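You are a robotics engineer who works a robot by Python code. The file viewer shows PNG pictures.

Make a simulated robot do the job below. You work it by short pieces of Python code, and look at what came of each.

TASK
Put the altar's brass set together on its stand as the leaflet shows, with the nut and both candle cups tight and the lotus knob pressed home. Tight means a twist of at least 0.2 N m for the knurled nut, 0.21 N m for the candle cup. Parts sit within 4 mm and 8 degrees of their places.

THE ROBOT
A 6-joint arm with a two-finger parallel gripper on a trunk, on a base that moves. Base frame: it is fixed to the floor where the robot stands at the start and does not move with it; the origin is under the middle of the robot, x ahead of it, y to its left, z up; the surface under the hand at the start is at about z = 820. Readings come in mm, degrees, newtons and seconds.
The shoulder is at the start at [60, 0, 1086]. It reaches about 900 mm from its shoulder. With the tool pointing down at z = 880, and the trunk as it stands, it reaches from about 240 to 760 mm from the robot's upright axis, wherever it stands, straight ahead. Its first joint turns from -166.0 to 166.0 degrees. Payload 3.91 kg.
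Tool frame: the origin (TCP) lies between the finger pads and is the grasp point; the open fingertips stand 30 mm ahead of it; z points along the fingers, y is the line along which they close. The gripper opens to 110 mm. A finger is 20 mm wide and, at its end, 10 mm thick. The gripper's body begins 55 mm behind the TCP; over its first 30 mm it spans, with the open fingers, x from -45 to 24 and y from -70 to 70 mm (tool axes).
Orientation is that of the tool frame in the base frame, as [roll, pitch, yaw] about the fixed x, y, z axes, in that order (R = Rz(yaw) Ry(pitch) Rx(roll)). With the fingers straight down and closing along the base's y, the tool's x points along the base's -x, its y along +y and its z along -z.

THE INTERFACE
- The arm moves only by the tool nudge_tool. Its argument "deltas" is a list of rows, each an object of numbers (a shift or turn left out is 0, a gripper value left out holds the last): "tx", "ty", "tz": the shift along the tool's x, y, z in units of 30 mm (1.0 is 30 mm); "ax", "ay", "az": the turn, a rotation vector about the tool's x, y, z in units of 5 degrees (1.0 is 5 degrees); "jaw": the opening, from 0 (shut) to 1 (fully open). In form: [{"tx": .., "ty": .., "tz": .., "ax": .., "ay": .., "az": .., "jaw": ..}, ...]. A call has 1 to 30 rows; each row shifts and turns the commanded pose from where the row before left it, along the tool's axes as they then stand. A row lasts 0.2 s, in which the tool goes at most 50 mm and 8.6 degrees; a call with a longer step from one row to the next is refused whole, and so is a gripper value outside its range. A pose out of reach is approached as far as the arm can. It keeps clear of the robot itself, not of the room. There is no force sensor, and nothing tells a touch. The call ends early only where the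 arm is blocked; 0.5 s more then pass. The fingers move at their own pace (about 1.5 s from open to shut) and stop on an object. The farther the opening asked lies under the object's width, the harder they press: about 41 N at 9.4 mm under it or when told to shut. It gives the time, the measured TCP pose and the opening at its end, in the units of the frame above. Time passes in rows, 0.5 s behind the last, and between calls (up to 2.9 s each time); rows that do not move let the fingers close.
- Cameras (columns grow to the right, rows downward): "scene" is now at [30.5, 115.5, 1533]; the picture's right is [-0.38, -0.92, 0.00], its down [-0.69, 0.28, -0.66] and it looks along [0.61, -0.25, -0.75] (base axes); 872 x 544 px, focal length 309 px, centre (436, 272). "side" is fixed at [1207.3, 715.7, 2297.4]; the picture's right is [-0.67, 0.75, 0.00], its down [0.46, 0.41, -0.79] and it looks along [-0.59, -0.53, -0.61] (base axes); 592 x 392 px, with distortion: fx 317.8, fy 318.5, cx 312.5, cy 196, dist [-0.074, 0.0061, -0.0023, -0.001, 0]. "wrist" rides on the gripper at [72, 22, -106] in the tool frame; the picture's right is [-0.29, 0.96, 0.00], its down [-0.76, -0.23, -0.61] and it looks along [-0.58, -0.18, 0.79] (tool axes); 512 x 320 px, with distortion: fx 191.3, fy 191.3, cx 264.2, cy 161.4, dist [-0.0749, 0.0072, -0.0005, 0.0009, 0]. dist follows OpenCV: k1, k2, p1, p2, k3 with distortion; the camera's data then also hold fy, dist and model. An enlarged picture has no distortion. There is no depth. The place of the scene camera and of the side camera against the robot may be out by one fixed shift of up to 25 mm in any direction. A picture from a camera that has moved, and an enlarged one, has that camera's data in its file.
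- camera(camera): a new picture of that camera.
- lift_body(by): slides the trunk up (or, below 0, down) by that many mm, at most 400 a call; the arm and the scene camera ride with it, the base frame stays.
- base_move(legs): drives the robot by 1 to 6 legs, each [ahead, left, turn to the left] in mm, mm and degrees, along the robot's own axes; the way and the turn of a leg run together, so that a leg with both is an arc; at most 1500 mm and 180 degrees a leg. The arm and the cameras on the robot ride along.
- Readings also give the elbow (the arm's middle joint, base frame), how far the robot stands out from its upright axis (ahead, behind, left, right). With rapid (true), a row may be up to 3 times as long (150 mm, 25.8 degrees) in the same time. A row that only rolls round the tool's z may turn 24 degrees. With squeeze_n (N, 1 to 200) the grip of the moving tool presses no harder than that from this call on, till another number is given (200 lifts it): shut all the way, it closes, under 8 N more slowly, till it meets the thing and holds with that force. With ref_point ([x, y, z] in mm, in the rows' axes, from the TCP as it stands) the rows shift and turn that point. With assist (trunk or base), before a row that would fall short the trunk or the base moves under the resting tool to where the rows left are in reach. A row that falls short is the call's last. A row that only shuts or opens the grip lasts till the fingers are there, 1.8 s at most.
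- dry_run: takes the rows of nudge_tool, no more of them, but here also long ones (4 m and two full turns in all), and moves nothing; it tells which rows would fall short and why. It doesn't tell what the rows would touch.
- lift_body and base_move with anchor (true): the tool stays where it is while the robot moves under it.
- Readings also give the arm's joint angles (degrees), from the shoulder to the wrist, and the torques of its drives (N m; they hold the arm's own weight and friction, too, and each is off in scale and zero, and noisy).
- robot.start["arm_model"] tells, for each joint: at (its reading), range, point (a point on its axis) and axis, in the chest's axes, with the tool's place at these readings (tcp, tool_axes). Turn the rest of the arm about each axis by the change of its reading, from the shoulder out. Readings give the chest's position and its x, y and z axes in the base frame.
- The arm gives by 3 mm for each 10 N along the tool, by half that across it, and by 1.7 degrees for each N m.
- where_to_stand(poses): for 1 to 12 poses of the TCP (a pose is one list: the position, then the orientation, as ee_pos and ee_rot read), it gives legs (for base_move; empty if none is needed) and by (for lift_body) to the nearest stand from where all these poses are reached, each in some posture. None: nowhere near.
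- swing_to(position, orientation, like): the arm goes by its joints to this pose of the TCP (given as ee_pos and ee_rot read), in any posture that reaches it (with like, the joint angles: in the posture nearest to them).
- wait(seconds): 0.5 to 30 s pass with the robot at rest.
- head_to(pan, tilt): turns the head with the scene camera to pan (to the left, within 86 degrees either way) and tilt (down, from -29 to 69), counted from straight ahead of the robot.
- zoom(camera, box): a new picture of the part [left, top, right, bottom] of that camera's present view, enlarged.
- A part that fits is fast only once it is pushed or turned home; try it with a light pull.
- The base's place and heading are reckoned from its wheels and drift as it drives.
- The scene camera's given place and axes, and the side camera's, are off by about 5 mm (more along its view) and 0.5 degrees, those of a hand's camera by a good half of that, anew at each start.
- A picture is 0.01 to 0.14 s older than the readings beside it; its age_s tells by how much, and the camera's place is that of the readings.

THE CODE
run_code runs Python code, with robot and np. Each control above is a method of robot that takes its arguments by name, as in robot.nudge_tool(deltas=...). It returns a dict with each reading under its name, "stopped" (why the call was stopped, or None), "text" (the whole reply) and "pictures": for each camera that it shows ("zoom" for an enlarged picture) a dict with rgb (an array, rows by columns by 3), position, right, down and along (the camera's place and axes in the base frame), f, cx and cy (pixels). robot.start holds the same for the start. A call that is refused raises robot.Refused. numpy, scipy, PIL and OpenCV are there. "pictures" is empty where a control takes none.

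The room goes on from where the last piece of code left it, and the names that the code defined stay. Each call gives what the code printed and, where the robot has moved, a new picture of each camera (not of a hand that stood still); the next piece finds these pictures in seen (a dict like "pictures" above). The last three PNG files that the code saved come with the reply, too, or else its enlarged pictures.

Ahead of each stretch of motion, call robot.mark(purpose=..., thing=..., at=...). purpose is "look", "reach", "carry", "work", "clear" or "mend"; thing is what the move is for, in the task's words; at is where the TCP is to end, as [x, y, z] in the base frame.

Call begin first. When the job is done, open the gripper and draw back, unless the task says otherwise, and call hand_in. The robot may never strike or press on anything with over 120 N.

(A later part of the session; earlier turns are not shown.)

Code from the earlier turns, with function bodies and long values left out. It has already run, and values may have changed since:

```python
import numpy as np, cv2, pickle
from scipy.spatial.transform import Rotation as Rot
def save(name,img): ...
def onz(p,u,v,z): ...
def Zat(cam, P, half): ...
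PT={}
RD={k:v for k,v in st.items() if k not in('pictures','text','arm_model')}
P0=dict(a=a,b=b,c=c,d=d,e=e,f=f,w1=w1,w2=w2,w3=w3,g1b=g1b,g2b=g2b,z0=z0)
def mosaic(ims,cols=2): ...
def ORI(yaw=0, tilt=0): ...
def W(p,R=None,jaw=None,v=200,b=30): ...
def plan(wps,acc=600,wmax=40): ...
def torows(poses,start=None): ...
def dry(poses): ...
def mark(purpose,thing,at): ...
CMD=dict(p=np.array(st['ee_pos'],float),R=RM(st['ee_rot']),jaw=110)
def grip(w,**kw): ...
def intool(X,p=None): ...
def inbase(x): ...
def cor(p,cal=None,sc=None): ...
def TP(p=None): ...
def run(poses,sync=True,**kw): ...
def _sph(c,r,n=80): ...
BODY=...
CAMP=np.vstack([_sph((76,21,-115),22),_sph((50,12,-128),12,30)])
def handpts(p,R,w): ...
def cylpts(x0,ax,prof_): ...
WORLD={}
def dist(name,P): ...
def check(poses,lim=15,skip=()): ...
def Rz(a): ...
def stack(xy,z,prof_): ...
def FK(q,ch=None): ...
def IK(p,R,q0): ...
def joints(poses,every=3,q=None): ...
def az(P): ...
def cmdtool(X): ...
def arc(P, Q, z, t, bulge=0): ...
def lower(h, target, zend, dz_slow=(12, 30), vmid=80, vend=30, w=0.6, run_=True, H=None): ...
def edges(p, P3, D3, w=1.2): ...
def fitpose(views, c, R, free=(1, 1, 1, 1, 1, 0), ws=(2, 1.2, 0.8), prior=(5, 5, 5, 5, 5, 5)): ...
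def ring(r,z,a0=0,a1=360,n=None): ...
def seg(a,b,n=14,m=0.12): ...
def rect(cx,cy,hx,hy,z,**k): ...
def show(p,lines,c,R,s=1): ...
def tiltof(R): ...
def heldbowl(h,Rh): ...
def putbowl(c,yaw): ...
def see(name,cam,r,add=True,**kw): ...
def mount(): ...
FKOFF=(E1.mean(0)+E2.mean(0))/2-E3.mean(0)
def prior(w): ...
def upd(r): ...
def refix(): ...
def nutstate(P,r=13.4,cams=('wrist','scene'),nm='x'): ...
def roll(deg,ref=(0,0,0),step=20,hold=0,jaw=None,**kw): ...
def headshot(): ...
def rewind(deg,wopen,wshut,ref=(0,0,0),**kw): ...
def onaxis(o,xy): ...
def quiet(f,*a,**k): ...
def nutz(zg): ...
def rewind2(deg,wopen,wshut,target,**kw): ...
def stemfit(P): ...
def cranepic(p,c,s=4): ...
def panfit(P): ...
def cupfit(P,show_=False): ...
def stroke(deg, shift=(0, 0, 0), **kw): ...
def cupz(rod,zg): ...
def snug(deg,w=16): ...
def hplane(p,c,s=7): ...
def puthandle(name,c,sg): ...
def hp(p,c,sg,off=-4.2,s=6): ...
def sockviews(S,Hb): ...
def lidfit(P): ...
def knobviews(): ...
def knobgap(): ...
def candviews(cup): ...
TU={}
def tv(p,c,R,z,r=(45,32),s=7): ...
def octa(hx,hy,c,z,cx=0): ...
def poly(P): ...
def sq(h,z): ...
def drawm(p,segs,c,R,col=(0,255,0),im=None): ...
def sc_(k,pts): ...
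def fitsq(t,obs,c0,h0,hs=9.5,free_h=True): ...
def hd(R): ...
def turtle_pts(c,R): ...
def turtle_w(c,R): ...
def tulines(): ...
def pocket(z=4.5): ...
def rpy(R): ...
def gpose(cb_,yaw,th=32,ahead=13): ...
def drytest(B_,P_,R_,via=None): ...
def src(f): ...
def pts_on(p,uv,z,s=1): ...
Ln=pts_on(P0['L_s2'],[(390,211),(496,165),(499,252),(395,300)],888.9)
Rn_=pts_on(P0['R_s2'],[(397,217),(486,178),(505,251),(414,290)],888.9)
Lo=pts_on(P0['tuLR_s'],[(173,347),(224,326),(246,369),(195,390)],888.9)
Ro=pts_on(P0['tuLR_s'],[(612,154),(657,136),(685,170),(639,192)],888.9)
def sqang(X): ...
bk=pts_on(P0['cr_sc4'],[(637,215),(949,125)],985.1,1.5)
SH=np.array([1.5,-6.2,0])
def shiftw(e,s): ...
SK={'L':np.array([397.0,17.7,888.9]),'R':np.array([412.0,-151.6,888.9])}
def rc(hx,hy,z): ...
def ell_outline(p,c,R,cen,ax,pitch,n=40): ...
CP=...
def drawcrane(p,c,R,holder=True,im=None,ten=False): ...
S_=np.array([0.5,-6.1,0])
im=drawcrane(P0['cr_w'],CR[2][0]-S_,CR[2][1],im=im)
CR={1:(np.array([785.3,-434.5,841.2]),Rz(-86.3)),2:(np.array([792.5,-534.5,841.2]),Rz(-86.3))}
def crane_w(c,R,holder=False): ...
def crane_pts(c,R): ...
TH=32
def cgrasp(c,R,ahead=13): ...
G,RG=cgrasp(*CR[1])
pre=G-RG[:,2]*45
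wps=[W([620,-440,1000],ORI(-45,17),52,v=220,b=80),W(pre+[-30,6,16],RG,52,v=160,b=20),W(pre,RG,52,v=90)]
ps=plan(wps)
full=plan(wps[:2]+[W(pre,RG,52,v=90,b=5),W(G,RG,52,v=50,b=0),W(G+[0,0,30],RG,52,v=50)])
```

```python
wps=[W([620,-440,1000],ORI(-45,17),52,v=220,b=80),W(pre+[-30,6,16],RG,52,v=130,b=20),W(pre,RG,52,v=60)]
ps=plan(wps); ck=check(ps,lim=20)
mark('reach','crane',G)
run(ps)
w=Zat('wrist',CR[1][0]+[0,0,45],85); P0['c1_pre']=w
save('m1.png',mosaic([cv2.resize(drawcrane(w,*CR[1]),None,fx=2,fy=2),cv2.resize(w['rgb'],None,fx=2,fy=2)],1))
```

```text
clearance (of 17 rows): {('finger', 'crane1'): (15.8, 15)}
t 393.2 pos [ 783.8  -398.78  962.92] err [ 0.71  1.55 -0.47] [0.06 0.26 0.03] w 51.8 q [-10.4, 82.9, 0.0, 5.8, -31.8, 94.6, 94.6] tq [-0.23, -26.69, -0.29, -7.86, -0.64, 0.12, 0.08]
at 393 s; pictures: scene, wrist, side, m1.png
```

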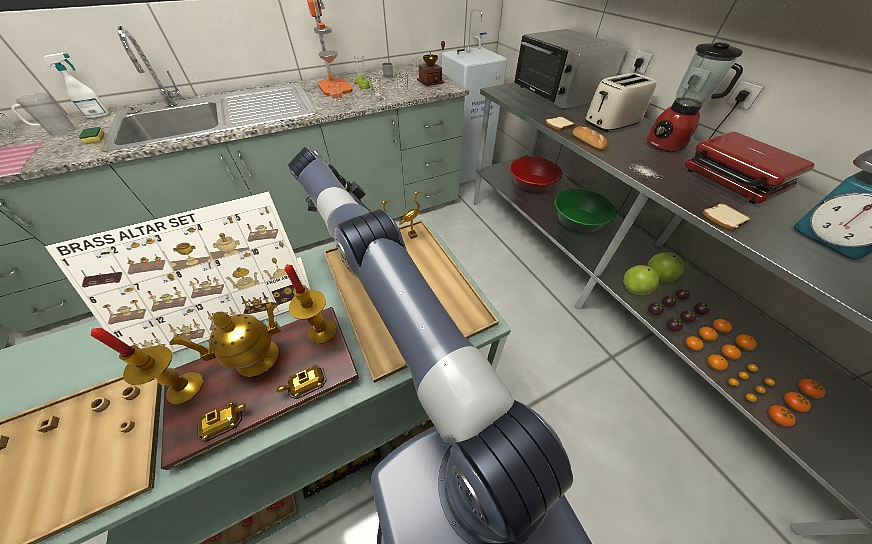

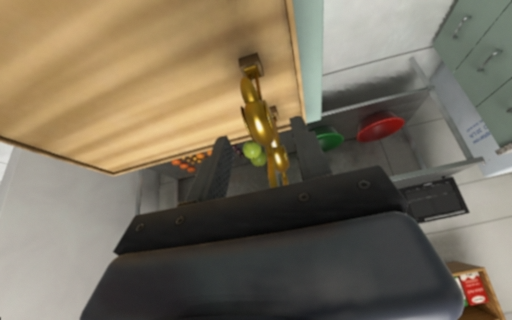

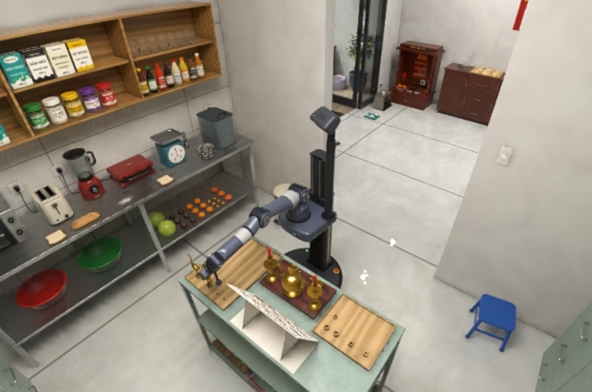

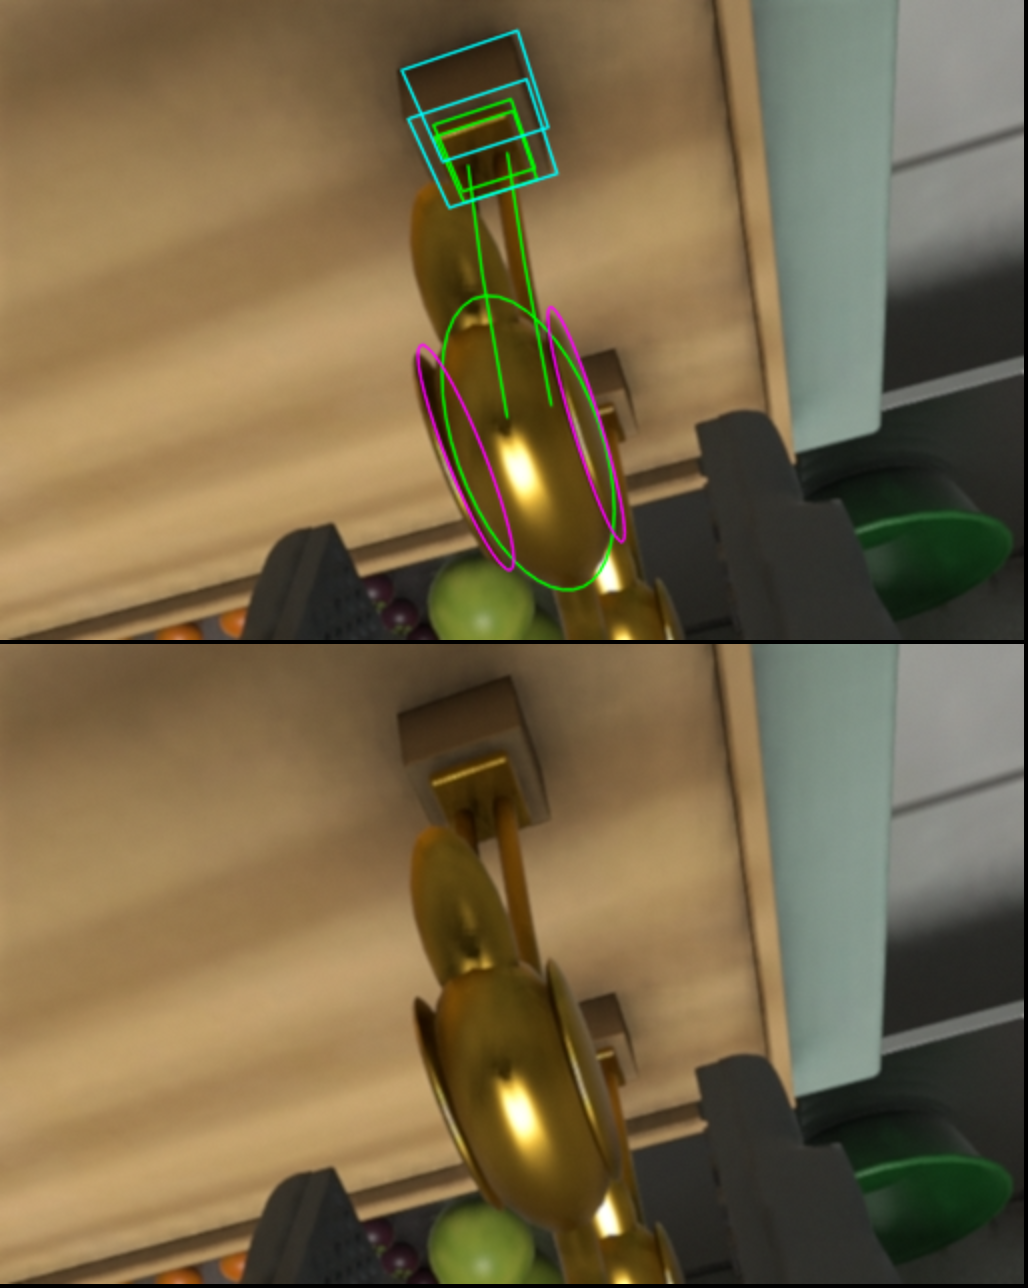

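```python
CP.update(bc=[-2.5,0,73.3],bax=[27.5,11.5,14],wc=[-5.5,10.5,73.5],wax=[22,2,10])
CR[1]=(CR[1][0]+[-0.8,0,0],CR[1][1]); CR[2]=(CR[2][0]+[-0.8,0,0],CR[2][1])
G,RG=cgrasp(*CR[1])
run(plan([W(G,RG,46,v=60)]))
print('body in tool',intool(CR[1][0]+CR[1][1]@np.array([-3.5,0,73])))
w=Zat('wrist',CR[1][0]+[0,0,40],100); P0['c1_g']=w
save('m1.png',mosaic([cv2.resize(drawcrane(w,*CR[1]),None,fx=2,fy=2),cv2.resize(w['rgb'],None,fx=2,fy=2)],1))
sd=Zat('side',CR[1][0]+[0,0,70],30); save('m2.png',cv2.resize(sd['rgb'],None,fx=1.5,fy=1.5))
```

```text
t 395.6 pos [ 784.2  -424.84  926.28] err [ 0.37 -0.71  1.05] [ 0.05 -0.1   0.07] w 45.5 q [-8.3, 82.8, 0.0, 12.4, -31.9, 87.7, 96.4] tq [0.48, -26.57, -0.37, -7.58, -0.66, 0.14, 0.07] 
body in tool [ 1.17 -0.35 13.51]
at 396 s; pictures: scene, wrist, side, m1.png, m2.png
```

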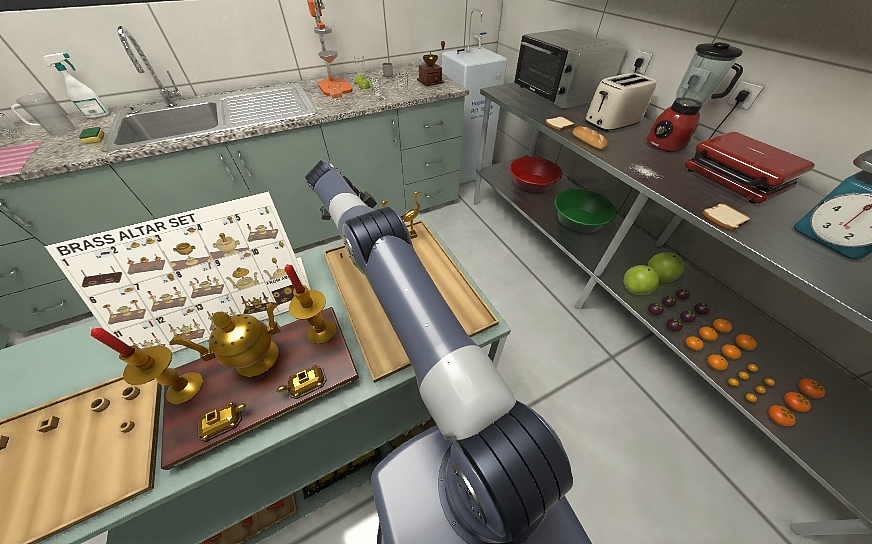

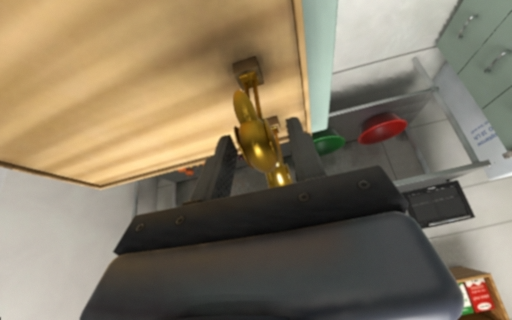

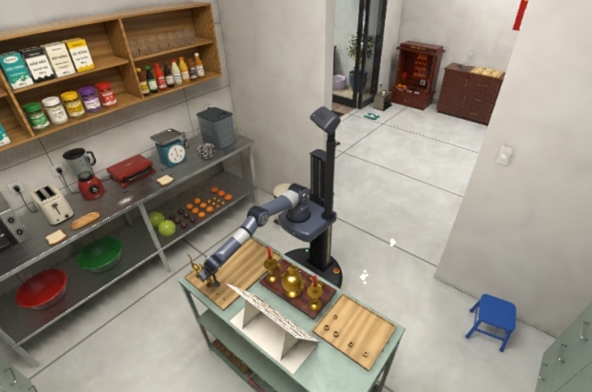

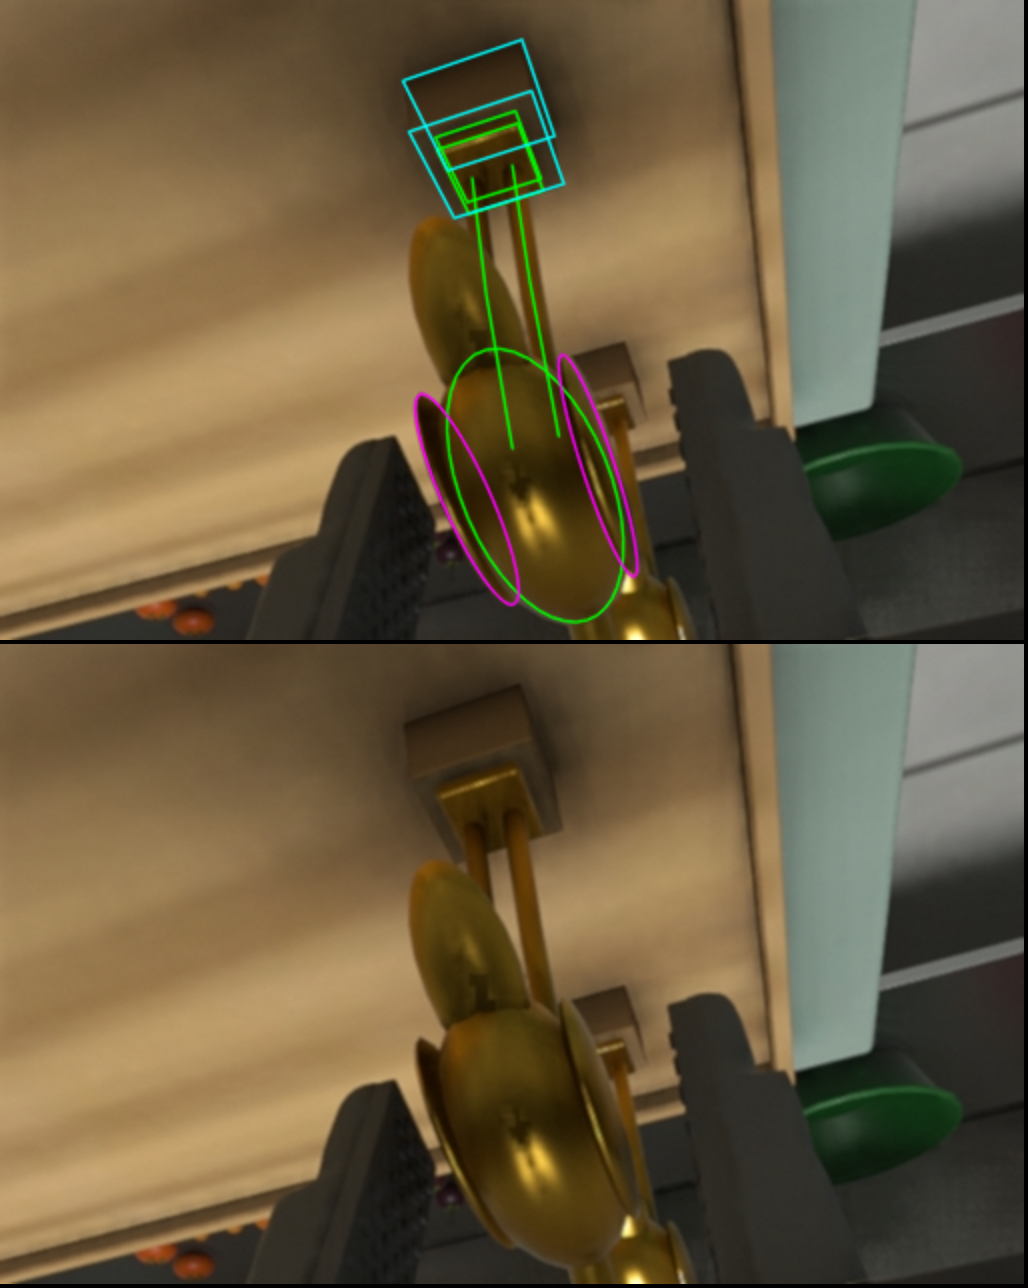

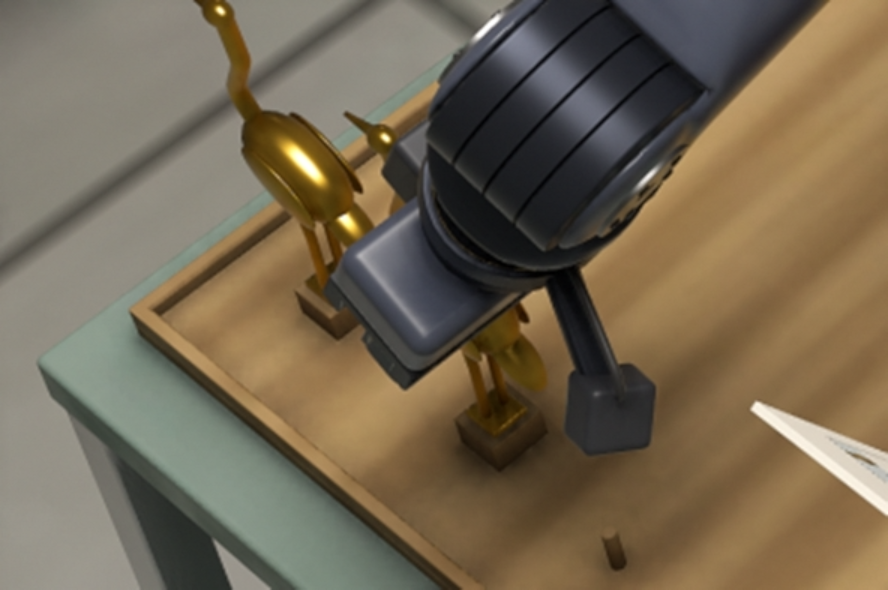

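```python
grip(11)
w=Zat('wrist',CR[1][0]+[0,0,40],100); P0['c1_h']=w
save('m1.png',mosaic([cv2.resize(drawcrane(w,*CR[1]),None,fx=2,fy=2),cv2.resize(w['rgb'],None,fx=2,fy=2)],1))
c,R=CR[1]
h=intool(c); RhT=TP()[1].T@R; print(h,RhT)
WORLD.pop('crane1',None)
HELD=np.array([intool(x_) for x_ in crane_pts(c,R)])
Rp=Rz(-85.0)@RhT.T
Tg=SK['L']+[0,0,12+11]-Rp@h; print(Tg)
p0=CMD['p'].copy()
wps=[W(p0+[0,0,24],None,None,v=45,b=4),W(p0+[-20,0,50],None,None,v=80,b=20),W([560,-365,1010],None,None,v=190,b=70),W([420,-290,1015],None,None,v=200,b=70),W([385,-120,1015],Rp,None,v=200,b=50),W([Tg[0],Tg[1],1015],Rp,None,v=170,b=12),W(Tg,Rp,None,v=50)]
ps=plan(wps); print(len(ps)); ck=check(ps,lim=25); joints(ps)
```

```text
t 396.4 pos [ 784.04 -424.8   926.36] err [ 0.02 -0.33  0.68] [0.02 0.03 0.06] w 24.8 q [-8.3, 82.8, 0.0, 12.4, -32.0, 87.8, 96.4] tq [0.07, -26.41, -0.35, -7.49, -0.67, 0.18, 0.05] 
[36.87 -0.22 77.38] [[-0.85 -0.   -0.53]
 [-0.    1.    0.  ]
 [ 0.53  0.   -0.85]]
[396.32  27.38 997.06]
26
clearance (of 26 rows): {('held', 'tray'): (9.0, 0), ('held', 'holder1'): (-5.4, 0), ('cam', 'candR'): (-5.7, 12), ('body', 'candR'): (18.3, 14), ('held', 'tuL'): (10.9, 25)}
0 [ -8.  83.  11. -32.  89.  96.] 
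3 [ -8.  77.  17. -32.  88.  96.] 
6 [-11.  61.  47. -32.  79. 105.] 
9 [-16.  45.  73. -33.  73. 116.] 
12 [-26.  34.  91. -31.  71. 127.] 
15 [-41.  31.  95. -26.  76. 138.] 
18 [-53.  39.  81. -21.  85. 145.] 
21 [-59.  51.  60. -18.  95. 147.] 
24 [-62.  61.  43. -17. 103. 147.] 
25 [-62.  62.  43. -17. 102. 147.] 
min [-62.  31.  11. -33.  71.  95.] max [ -8.  83.  96. -17. 103. 147.] step [ 5.  7. 12.  2.  4.  4.]
at 396 s; pictures: scene, wrist, side, m1.png
```

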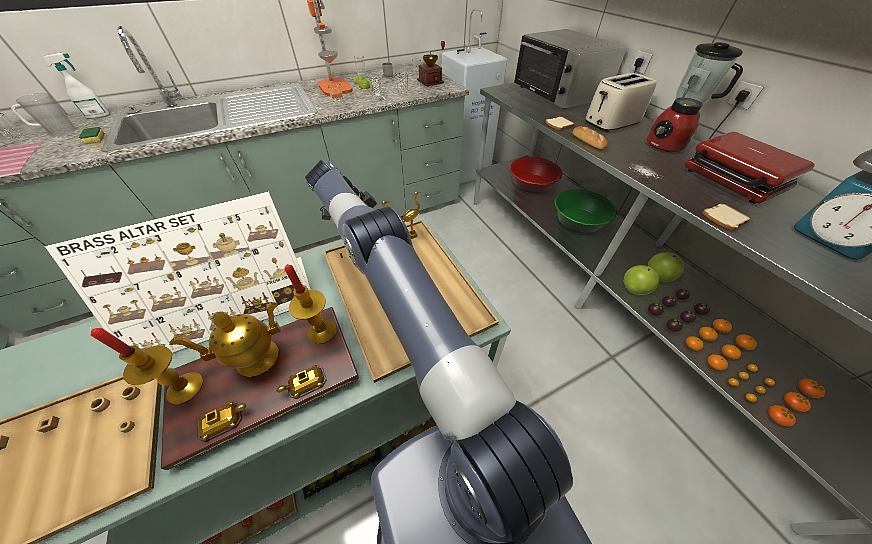

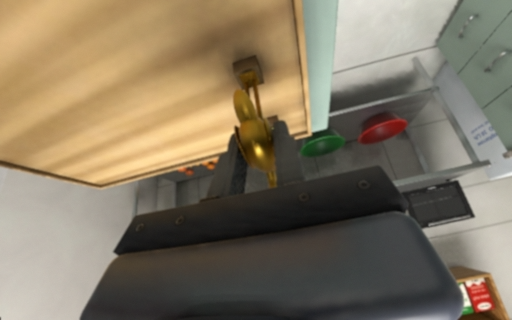

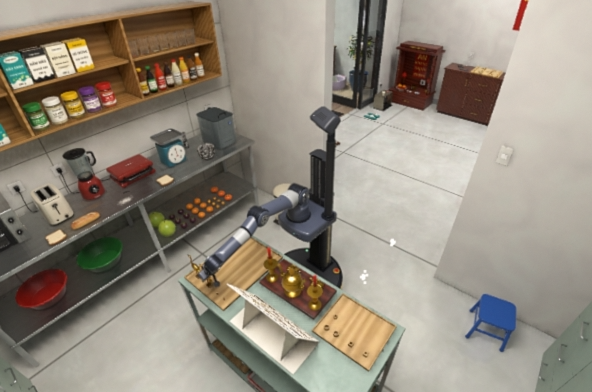

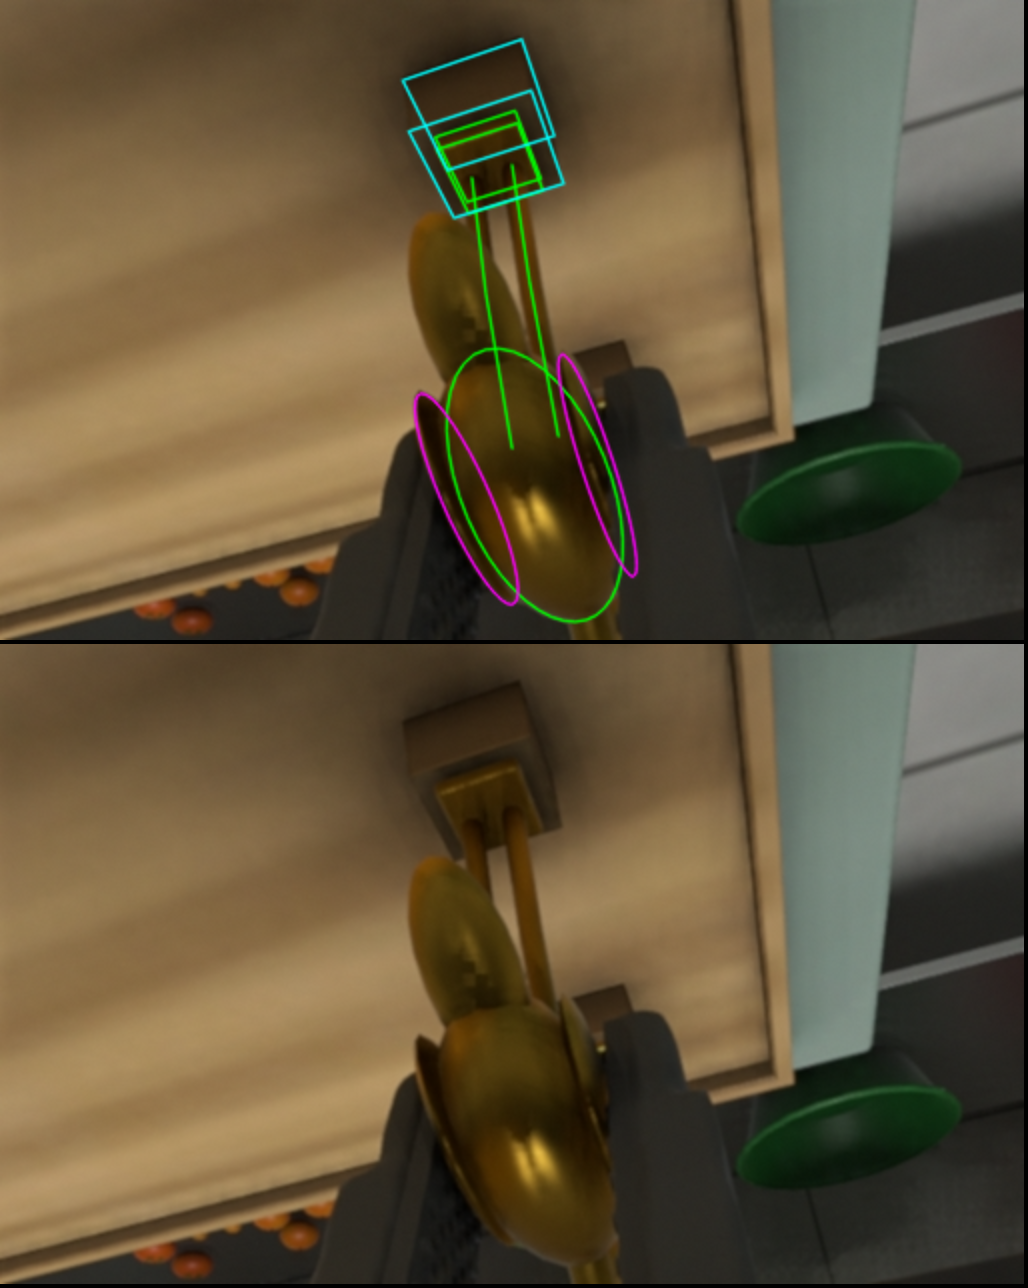

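```python
wps=[W(p0+[0,0,24],None,None,v=45,b=4),W(p0+[-22,0,50],None,None,v=80,b=20),W([580,-435,1005],None,None,v=190,b=60),W([385,-400,1015],None,None,v=200,b=90),W([380,-120,1015],Rp,None,v=200,b=50),W([Tg[0],Tg[1],1015],Rp,None,v=170,b=12),W(Tg,Rp,None,v=50)]
ps=plan(wps); print(len(ps)); ck=check(ps,lim=45); joints(ps); 
print(robot.dry_run(deltas=torows(ps[::2]+[ps[-1]]))['text'])
print(BODY.min(0),BODY.max(0),np.array(CAMP).min(0),np.array(CAMP).max(0))
```

```text
28
clearance (of 28 rows): {('finger', 'crane2'): (39.8, 0), ('held', 'crane2'): (35.7, 0), ('held', 'tray'): (9.0, 0), ('held', 'holder1'): (-5.4, 0), ('held', 'tuR'): (31.8, 21), ('held', 'tuL'): (10.9, 27), ('body', 'candL'): (39.7, 26), ('body', 'cupL'): (36.1, 27)}
0 [ -8.  83.  11. -32.  89.  96.] 
3 [ -8.  77.  18. -32.  88.  97.] 
6 [ -9.  59.  50. -33.  77. 105.] 
9 [-11.  42.  79. -35.  67. 113.] 
12 [-16.  28. 102. -35.  63. 122.] 
15 [-33.  22. 110. -30.  68. 135.] 
18 [-47.  31.  96. -24.  77. 143.] 
21 [-56.  42.  77. -19.  87. 147.] 
24 [-61.  55.  52. -18.  99. 147.] 
27 [-62.  62.  43. -17. 102. 147.] 
min [-62.  22.  11. -35.  63.  95.] max [ -8.  83. 110. -17. 103. 147.] step [ 7.  7. 13.  3.  5.  4.]
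every row is in reach
[ -57.86  -60.   -262.77] [ 57.8  60.  -55. ] [  38.36   -0.84 -139.6 ] [ 97.86  42.65 -93.28]
at 396 s; pictures: scene, wrist, side
```

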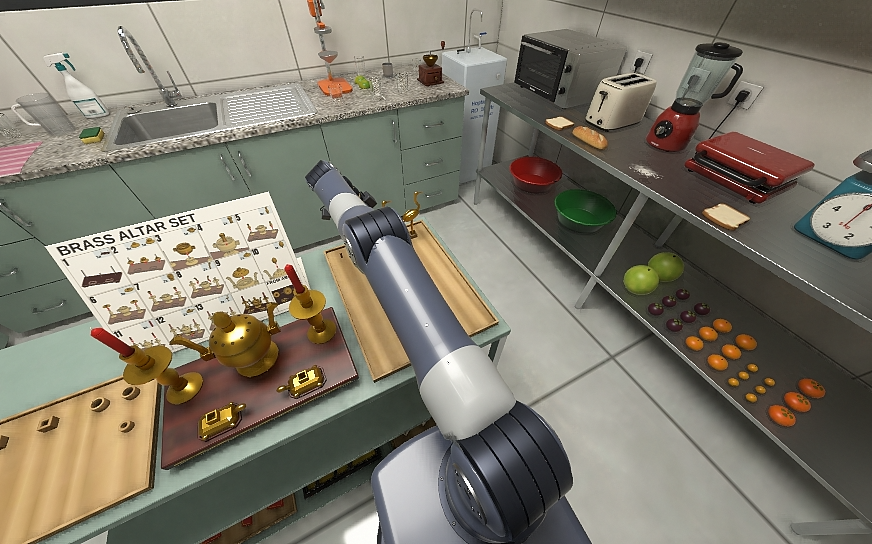

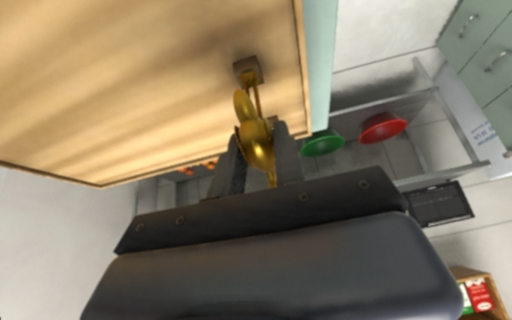

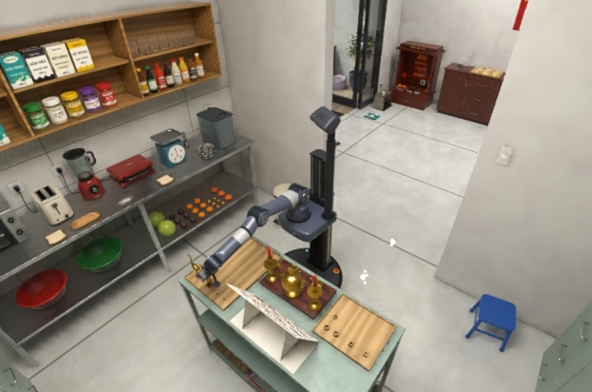

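```python
mark('carry','crane',Tg-[0,0,23])
run(ps)
cn=inbase(h); Rn=TP()[1]@RhT; print(cn,hd(Rn))
def sockm(im,p,S): 
    return drawm(cor(p),poly(sq(9.25,0))+poly(sq(6.75,0)),S,Rz(5),(0,255,255),im)
w=Zat('wrist',SK['L']+[0,0,20],42); P0['c1_hov']=w
s=Zat('scene',SK['L']+[0,0,20],30); P0['c1_hov_s']=s
save('m1.png',mosaic([cv2.resize(sockm(drawcrane(w,cn,Rn,False,ten=True),w,SK['L']),None,fx=2,fy=2),cv2.resize(w['rgb'],None,fx=2,fy=2)],1))
save('m2.png',mosaic([sockm(drawcrane(s,cn,Rn,False,ten=True),s,SK['L']),s['rgb']],1))
```

```text
t 402.6 pos [397.04  27.19 995.4 ] err [ 0.72 -0.19 -1.66] [ 0.06  0.05 -0.22] w 24.8 q [-62.1, 60.9, 0.0, 44.3, -17.1, 101.7, 147.4] tq [0.23, -23.13, -0.12, -7.81, -0.5, 0.81, 0.01] 
[397.6   17.59 910.23] -85.22141605414865
at 403 s; pictures: scene, wrist, side, m1.png, m2.png
```

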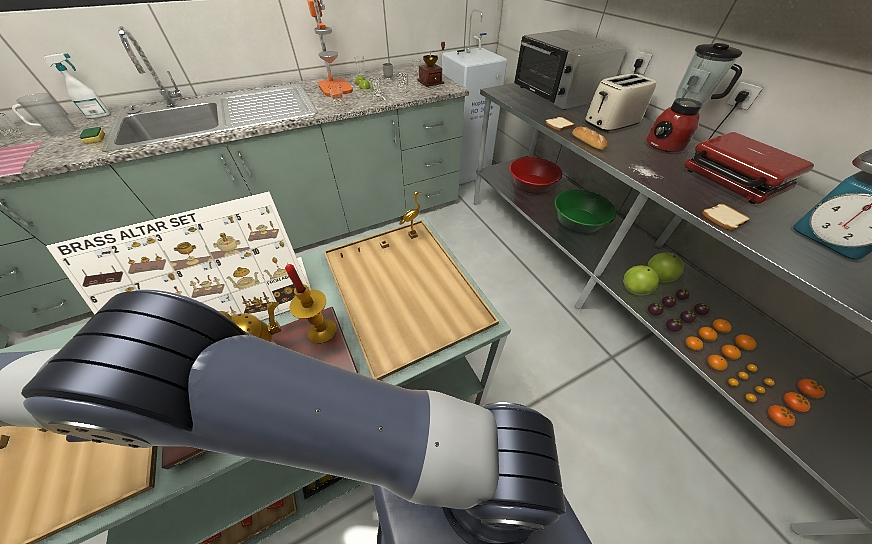

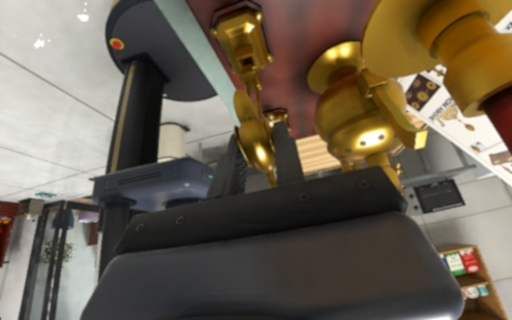

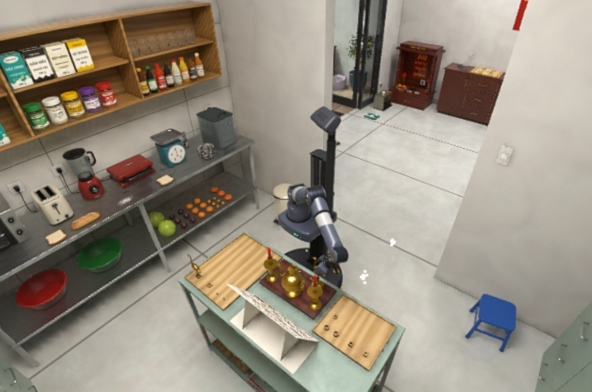

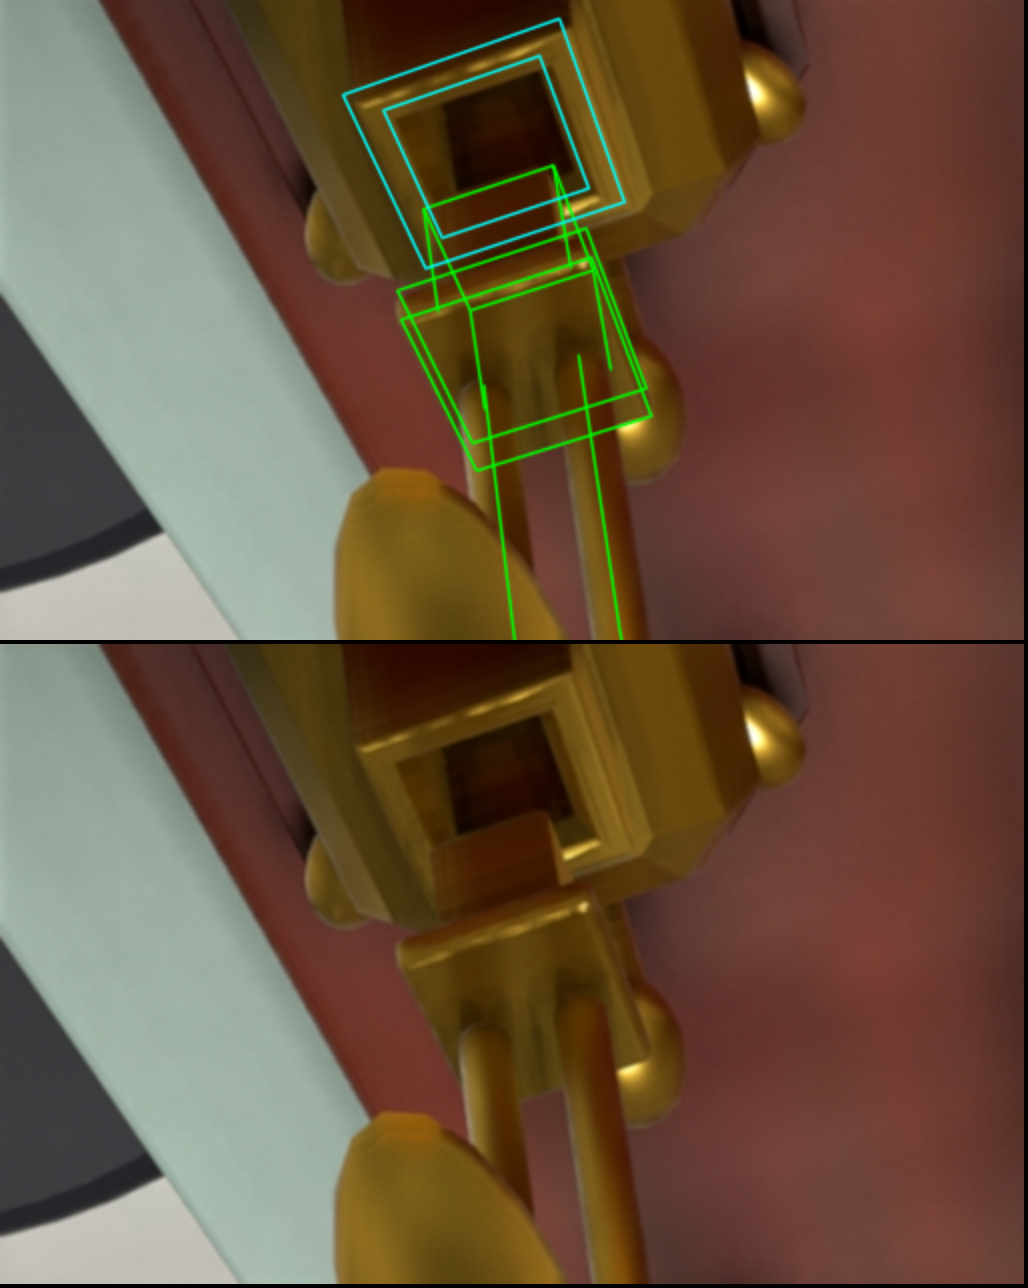

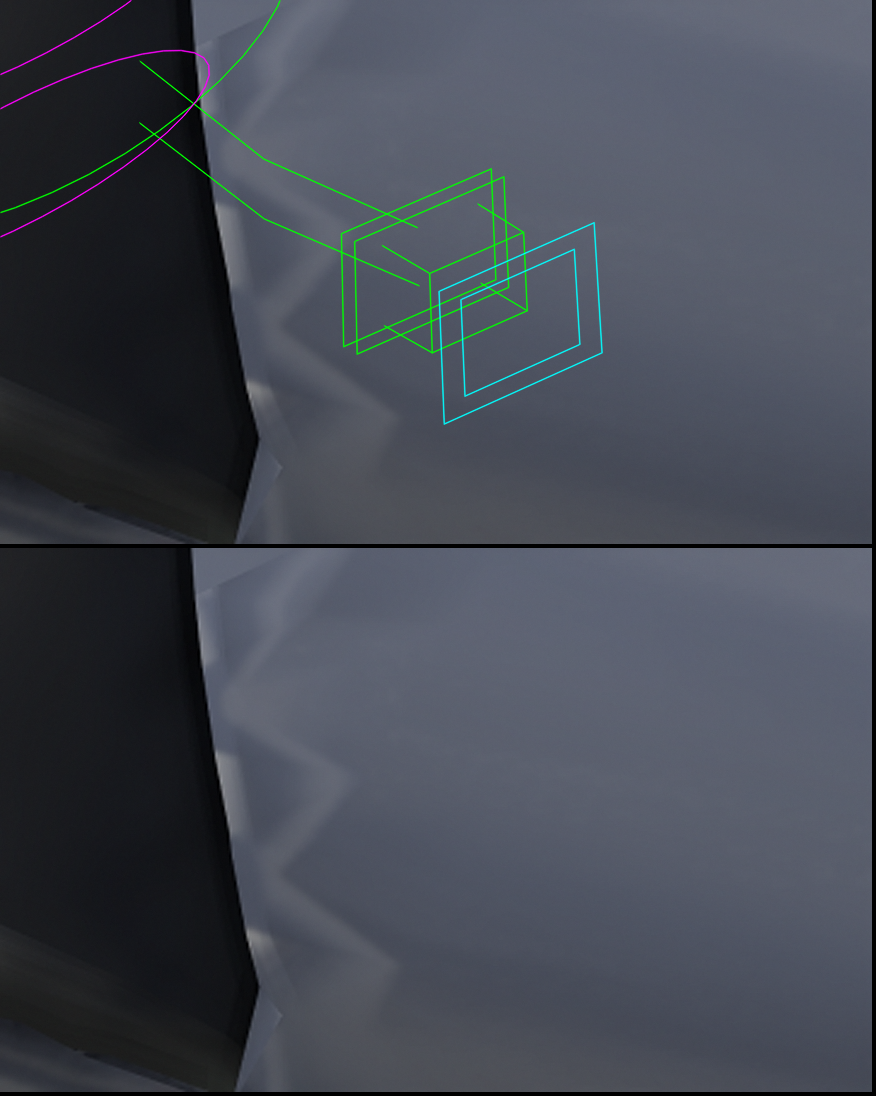

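```python
X=pts_on(w,[(397,122),(551,68),(600,199)],888.9,2); print(X,np.linalg.norm(X[0]-X[1]),np.linalg.norm(X[2]-X[1]),'centre',(X[0]+X[2])/2, np.degrees(np.arctan2(*(X[1]-X[0])[[1,0]])),np.degrees(np.arctan2(*(X[2]-X[1])[[1,0]])))
X2=pts_on(w,[(356,107),(569,31),(634,215)],888.9,2); print(X2,np.linalg.norm(X2[0]-X2[1]),np.linalg.norm(X2[2]-X2[1]),'centre',(X2[0]+X2[2])/2, np.degrees(np.arctan2(*(X2[1]-X2[0])[[1,0]])))
X3=pts_on(w,[(400,322),(590,263),(651,413)],cn[2]+3,2); print(X3,np.linalg.norm(X3[0]-X3[1]),np.linalg.norm(X3[2]-X3[1]),'plate centre',(X3[0]+X3[2])/2, np.degrees(np.arctan2(*(X3[1]-X3[0])[[1,0]])))
X4=pts_on(w,[(431,203),(552,164)],cn[2]-11,2); print(X4,np.linalg.norm(X4[0]-X4[1]),X4.mean(0))
sd=Zat('side',SK['L']+[0,0,25],22)
save('m1.png',mosaic([sockm(drawcrane(sd,cn-SH,Rn,False,ten=True),sd,SK['L']-SH),sd['rgb']],2))
print(RD['ee_pos'],TP()[0],FK(RD['joint angles'])[:3,3]+FKOFF, CMD['p'])
```

```text
[[390.45  22.43 888.9 ]
 [403.8   23.64 888.9 ]
 [405.05  10.18 888.9 ]] 13.40967265660924 13.522339057970198 centre [397.75  16.3  888.9 ] 5.163590708549997 -84.70633085897046
[[387.67  24.71 888.9 ]
 [405.94  26.42 888.9 ]
 [407.59   7.67 888.9 ]] 18.350998111151103 18.822512260371678 centre [397.63  16.19 888.9 ] 5.35780823760588
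[[389.08  25.27 913.23]
 [404.37  26.28 913.23]
 [406.05   9.97 913.23]] 15.32629617387083 16.398216546081603 plate centre [397.56  17.62 913.23] 3.774692348484294
[[392.39  22.94 899.23]
 [402.57  23.64 899.23]] 10.205618474147045 [397.48  23.29 899.23]
[397.3, 26.1, 994.8] [397.04  27.19 995.4 ] [393.27  26.55 998.73] [396.78  27.49 995.96]
at 403 s; pictures: m1.png
```

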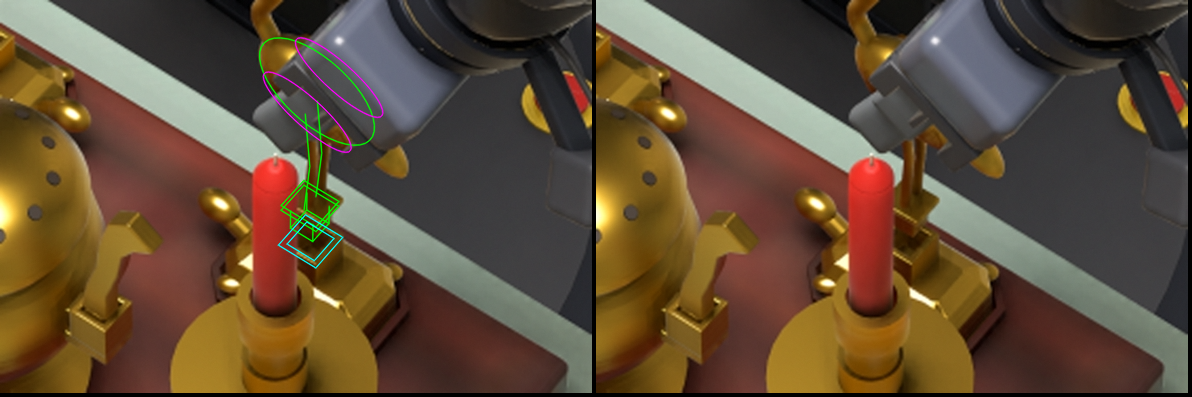

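```python
SK['L']=np.array([397.65,16.3,888.9])
tgt=SK['L']-CMD['R']@h; print(tgt)
run(plan([W(tgt+[0,0,14.5],None,None,v=22,b=2),W(tgt+[0,0,-1.0],None,None,v=20)]),sync=False)
cn=inbase(h); Rn=TP()[1]@RhT; print(cn,hd(Rn))
w=Zat('wrist',SK['L']+[0,0,12],48); P0['c1_in']=w
save('m1.png',mosaic([cv2.resize(sockm(drawcrane(w,cn,Rn,False,ten=False),w,SK['L']),None,fx=2,fy=2),cv2.resize(w['rgb'],None,fx=2,fy=2)],1))
sd=Zat('side',SK['L']+[0,0,20],18); save('m2.png',cv2.resize(sd['rgb'],None,fx=1.5,fy=1.5))
```

```text
[396.92  26.11 974.04]
t 404.2 pos [396.46  26.2  974.3 ] err [-0.46  0.09  1.25] [ 0.16  0.21 -0.24] w 24.8 q [-62.0, 62.4, 0.0, 45.4, -17.0, 99.2, 148.1] tq [0.63, -23.79, -0.05, -6.88, -0.52, 0.68, 0.05] 
[396.84  16.62 889.12] -85.28517511972785
at 404 s; pictures: scene, wrist, side, m1.png, m2.png
```

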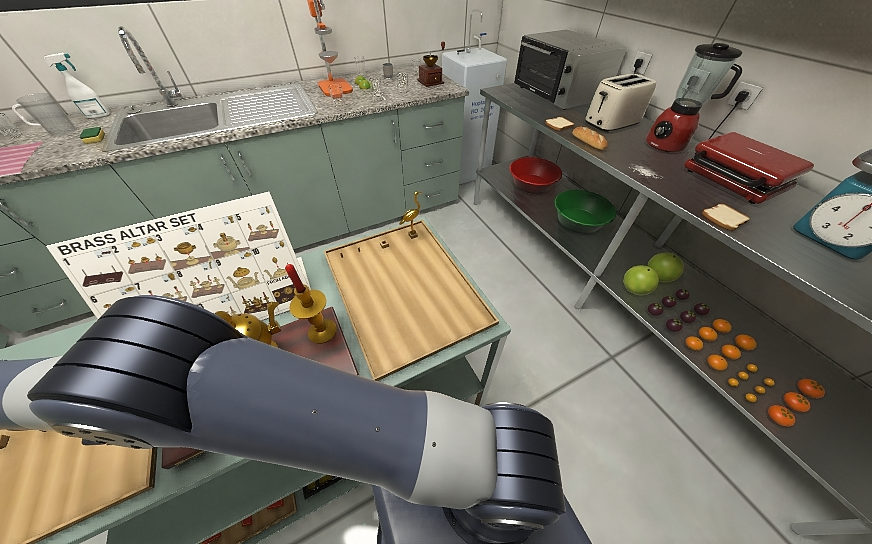

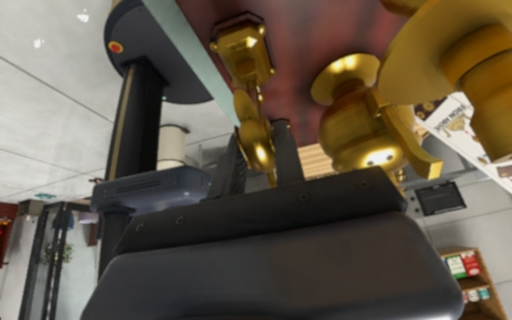

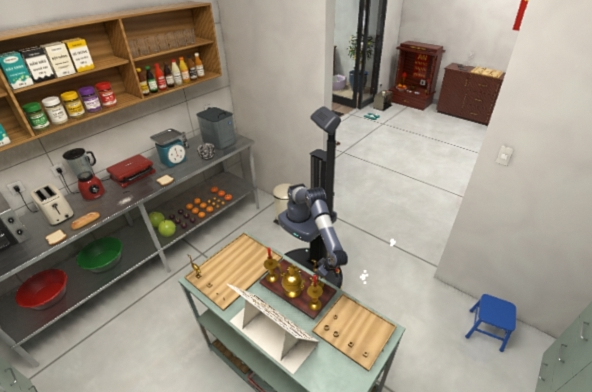

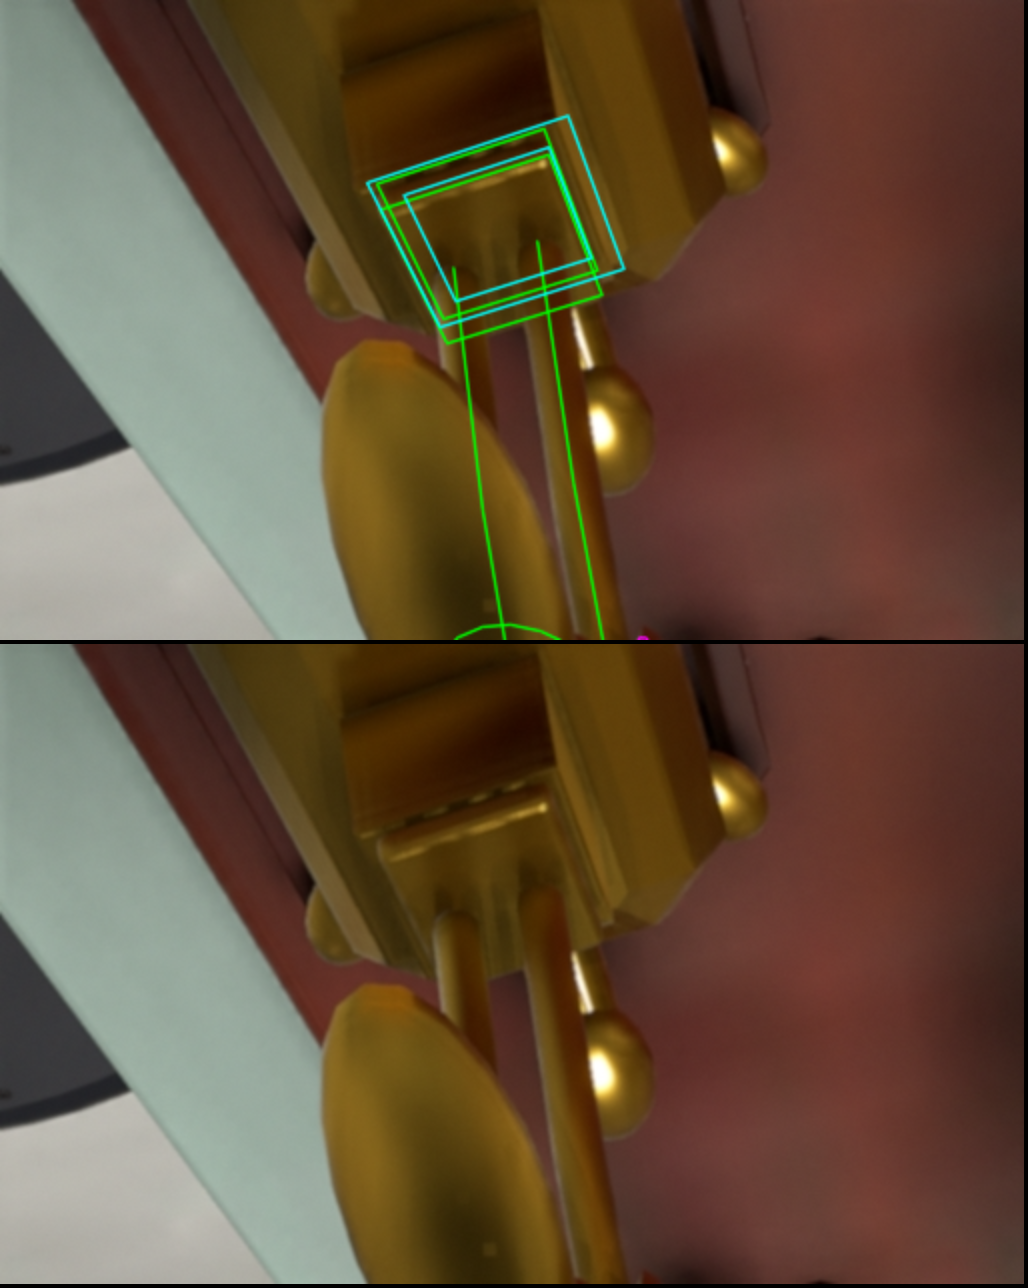

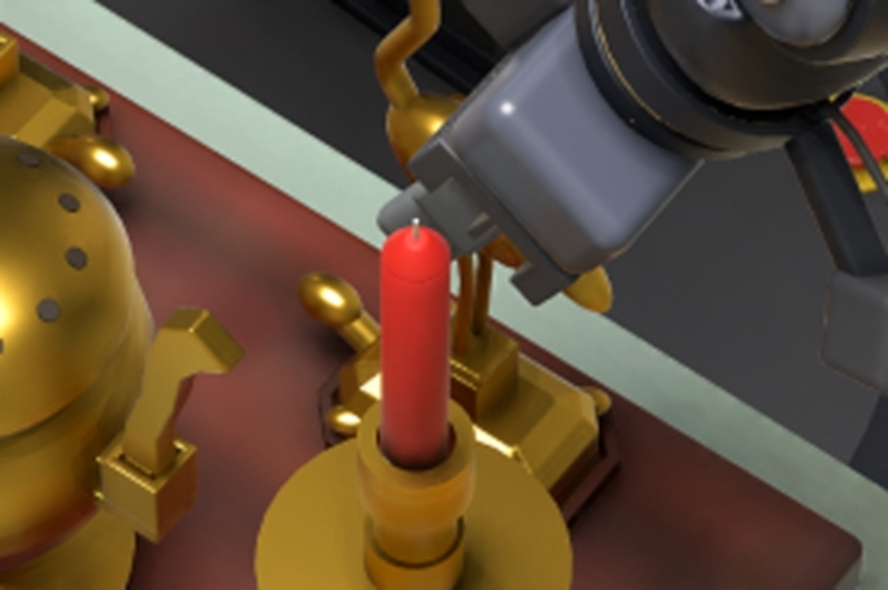

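```python
CR['L']=(np.array([397.2,16.4,888.9]),Rz(-85.2)); WORLD['craneL']=crane_w(*CR['L']); HELD=None
G,RG=cgrasp(*CR[2]); pre=G-RG[:,2]*42; print(G,pre)
p0=CMD['p'].copy(); z0=CMD['R'][:,2]
wps=[W(p0-z0*48,None,48,v=90,b=15),W([385,50,1092],ORI(-82,24),50,v=170,b=35),W([400,-170,1100],ORI(-82,24),50,v=230,b=70),W([470,-400,1075],ORI(-84,28),50,v=230,b=80),W(pre+[-75,12,40],RG,50,v=200,b=30),W(pre+[-22,4,12],RG,50,v=110,b=12),W(pre,RG,50,v=60)]
j0=CMD['jaw']; CMD['jaw']=46.
ps=plan(wps); print(len(ps)); ck=check(ps,lim=40); joints(ps); CMD['jaw']=j0
print(robot.dry_run(deltas=torows(ps[::2]+[ps[-1],(G,RG,46),(G+[0,0,25],RG,46)]))['text'])
```

```text
[ 791.03 -524.13  925.22] [ 789.59 -501.92  960.84]
28
clearance (of 28 rows): {('finger', 'panL'): (39.5, 0), ('finger', 'craneL'): (9.6, 0), ('body', 'cupL'): (33.1, 0), ('body', 'candL'): (39.2, 0), ('body', 'craneL'): (22.7, 0), ('finger', 'crane2'): (12.5, 26)}
0 [-62.  63.  42. -17. 101. 148.] 
3 [-63.  61.  36. -16. 108. 146.] 
6 [-59.  44.  57. -15.  98. 141.] 
9 [-49.  28.  81. -18.  88. 135.] 
12 [-34.  21.  93. -24.  79. 124.] 
15 [-16.  24.  94. -30.  70. 112.] 
18 [ -8.  39.  77. -32.  70. 106.] 
21 [ -4.  57.  51. -33.  75.  99.] 
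24 [ -2.  71.  29. -32.  81.  94.] 
27 [ -2.  81.  11. -32.  88.  89.] 
min [-63.  20.  11. -33.  69.  89.] max [ -2.  81.  96. -14. 108. 148.] step [ 6.  7. 11.  2.  5.  4.]
every row is in reach
at 404 s; pictures: scene, wrist, side
```

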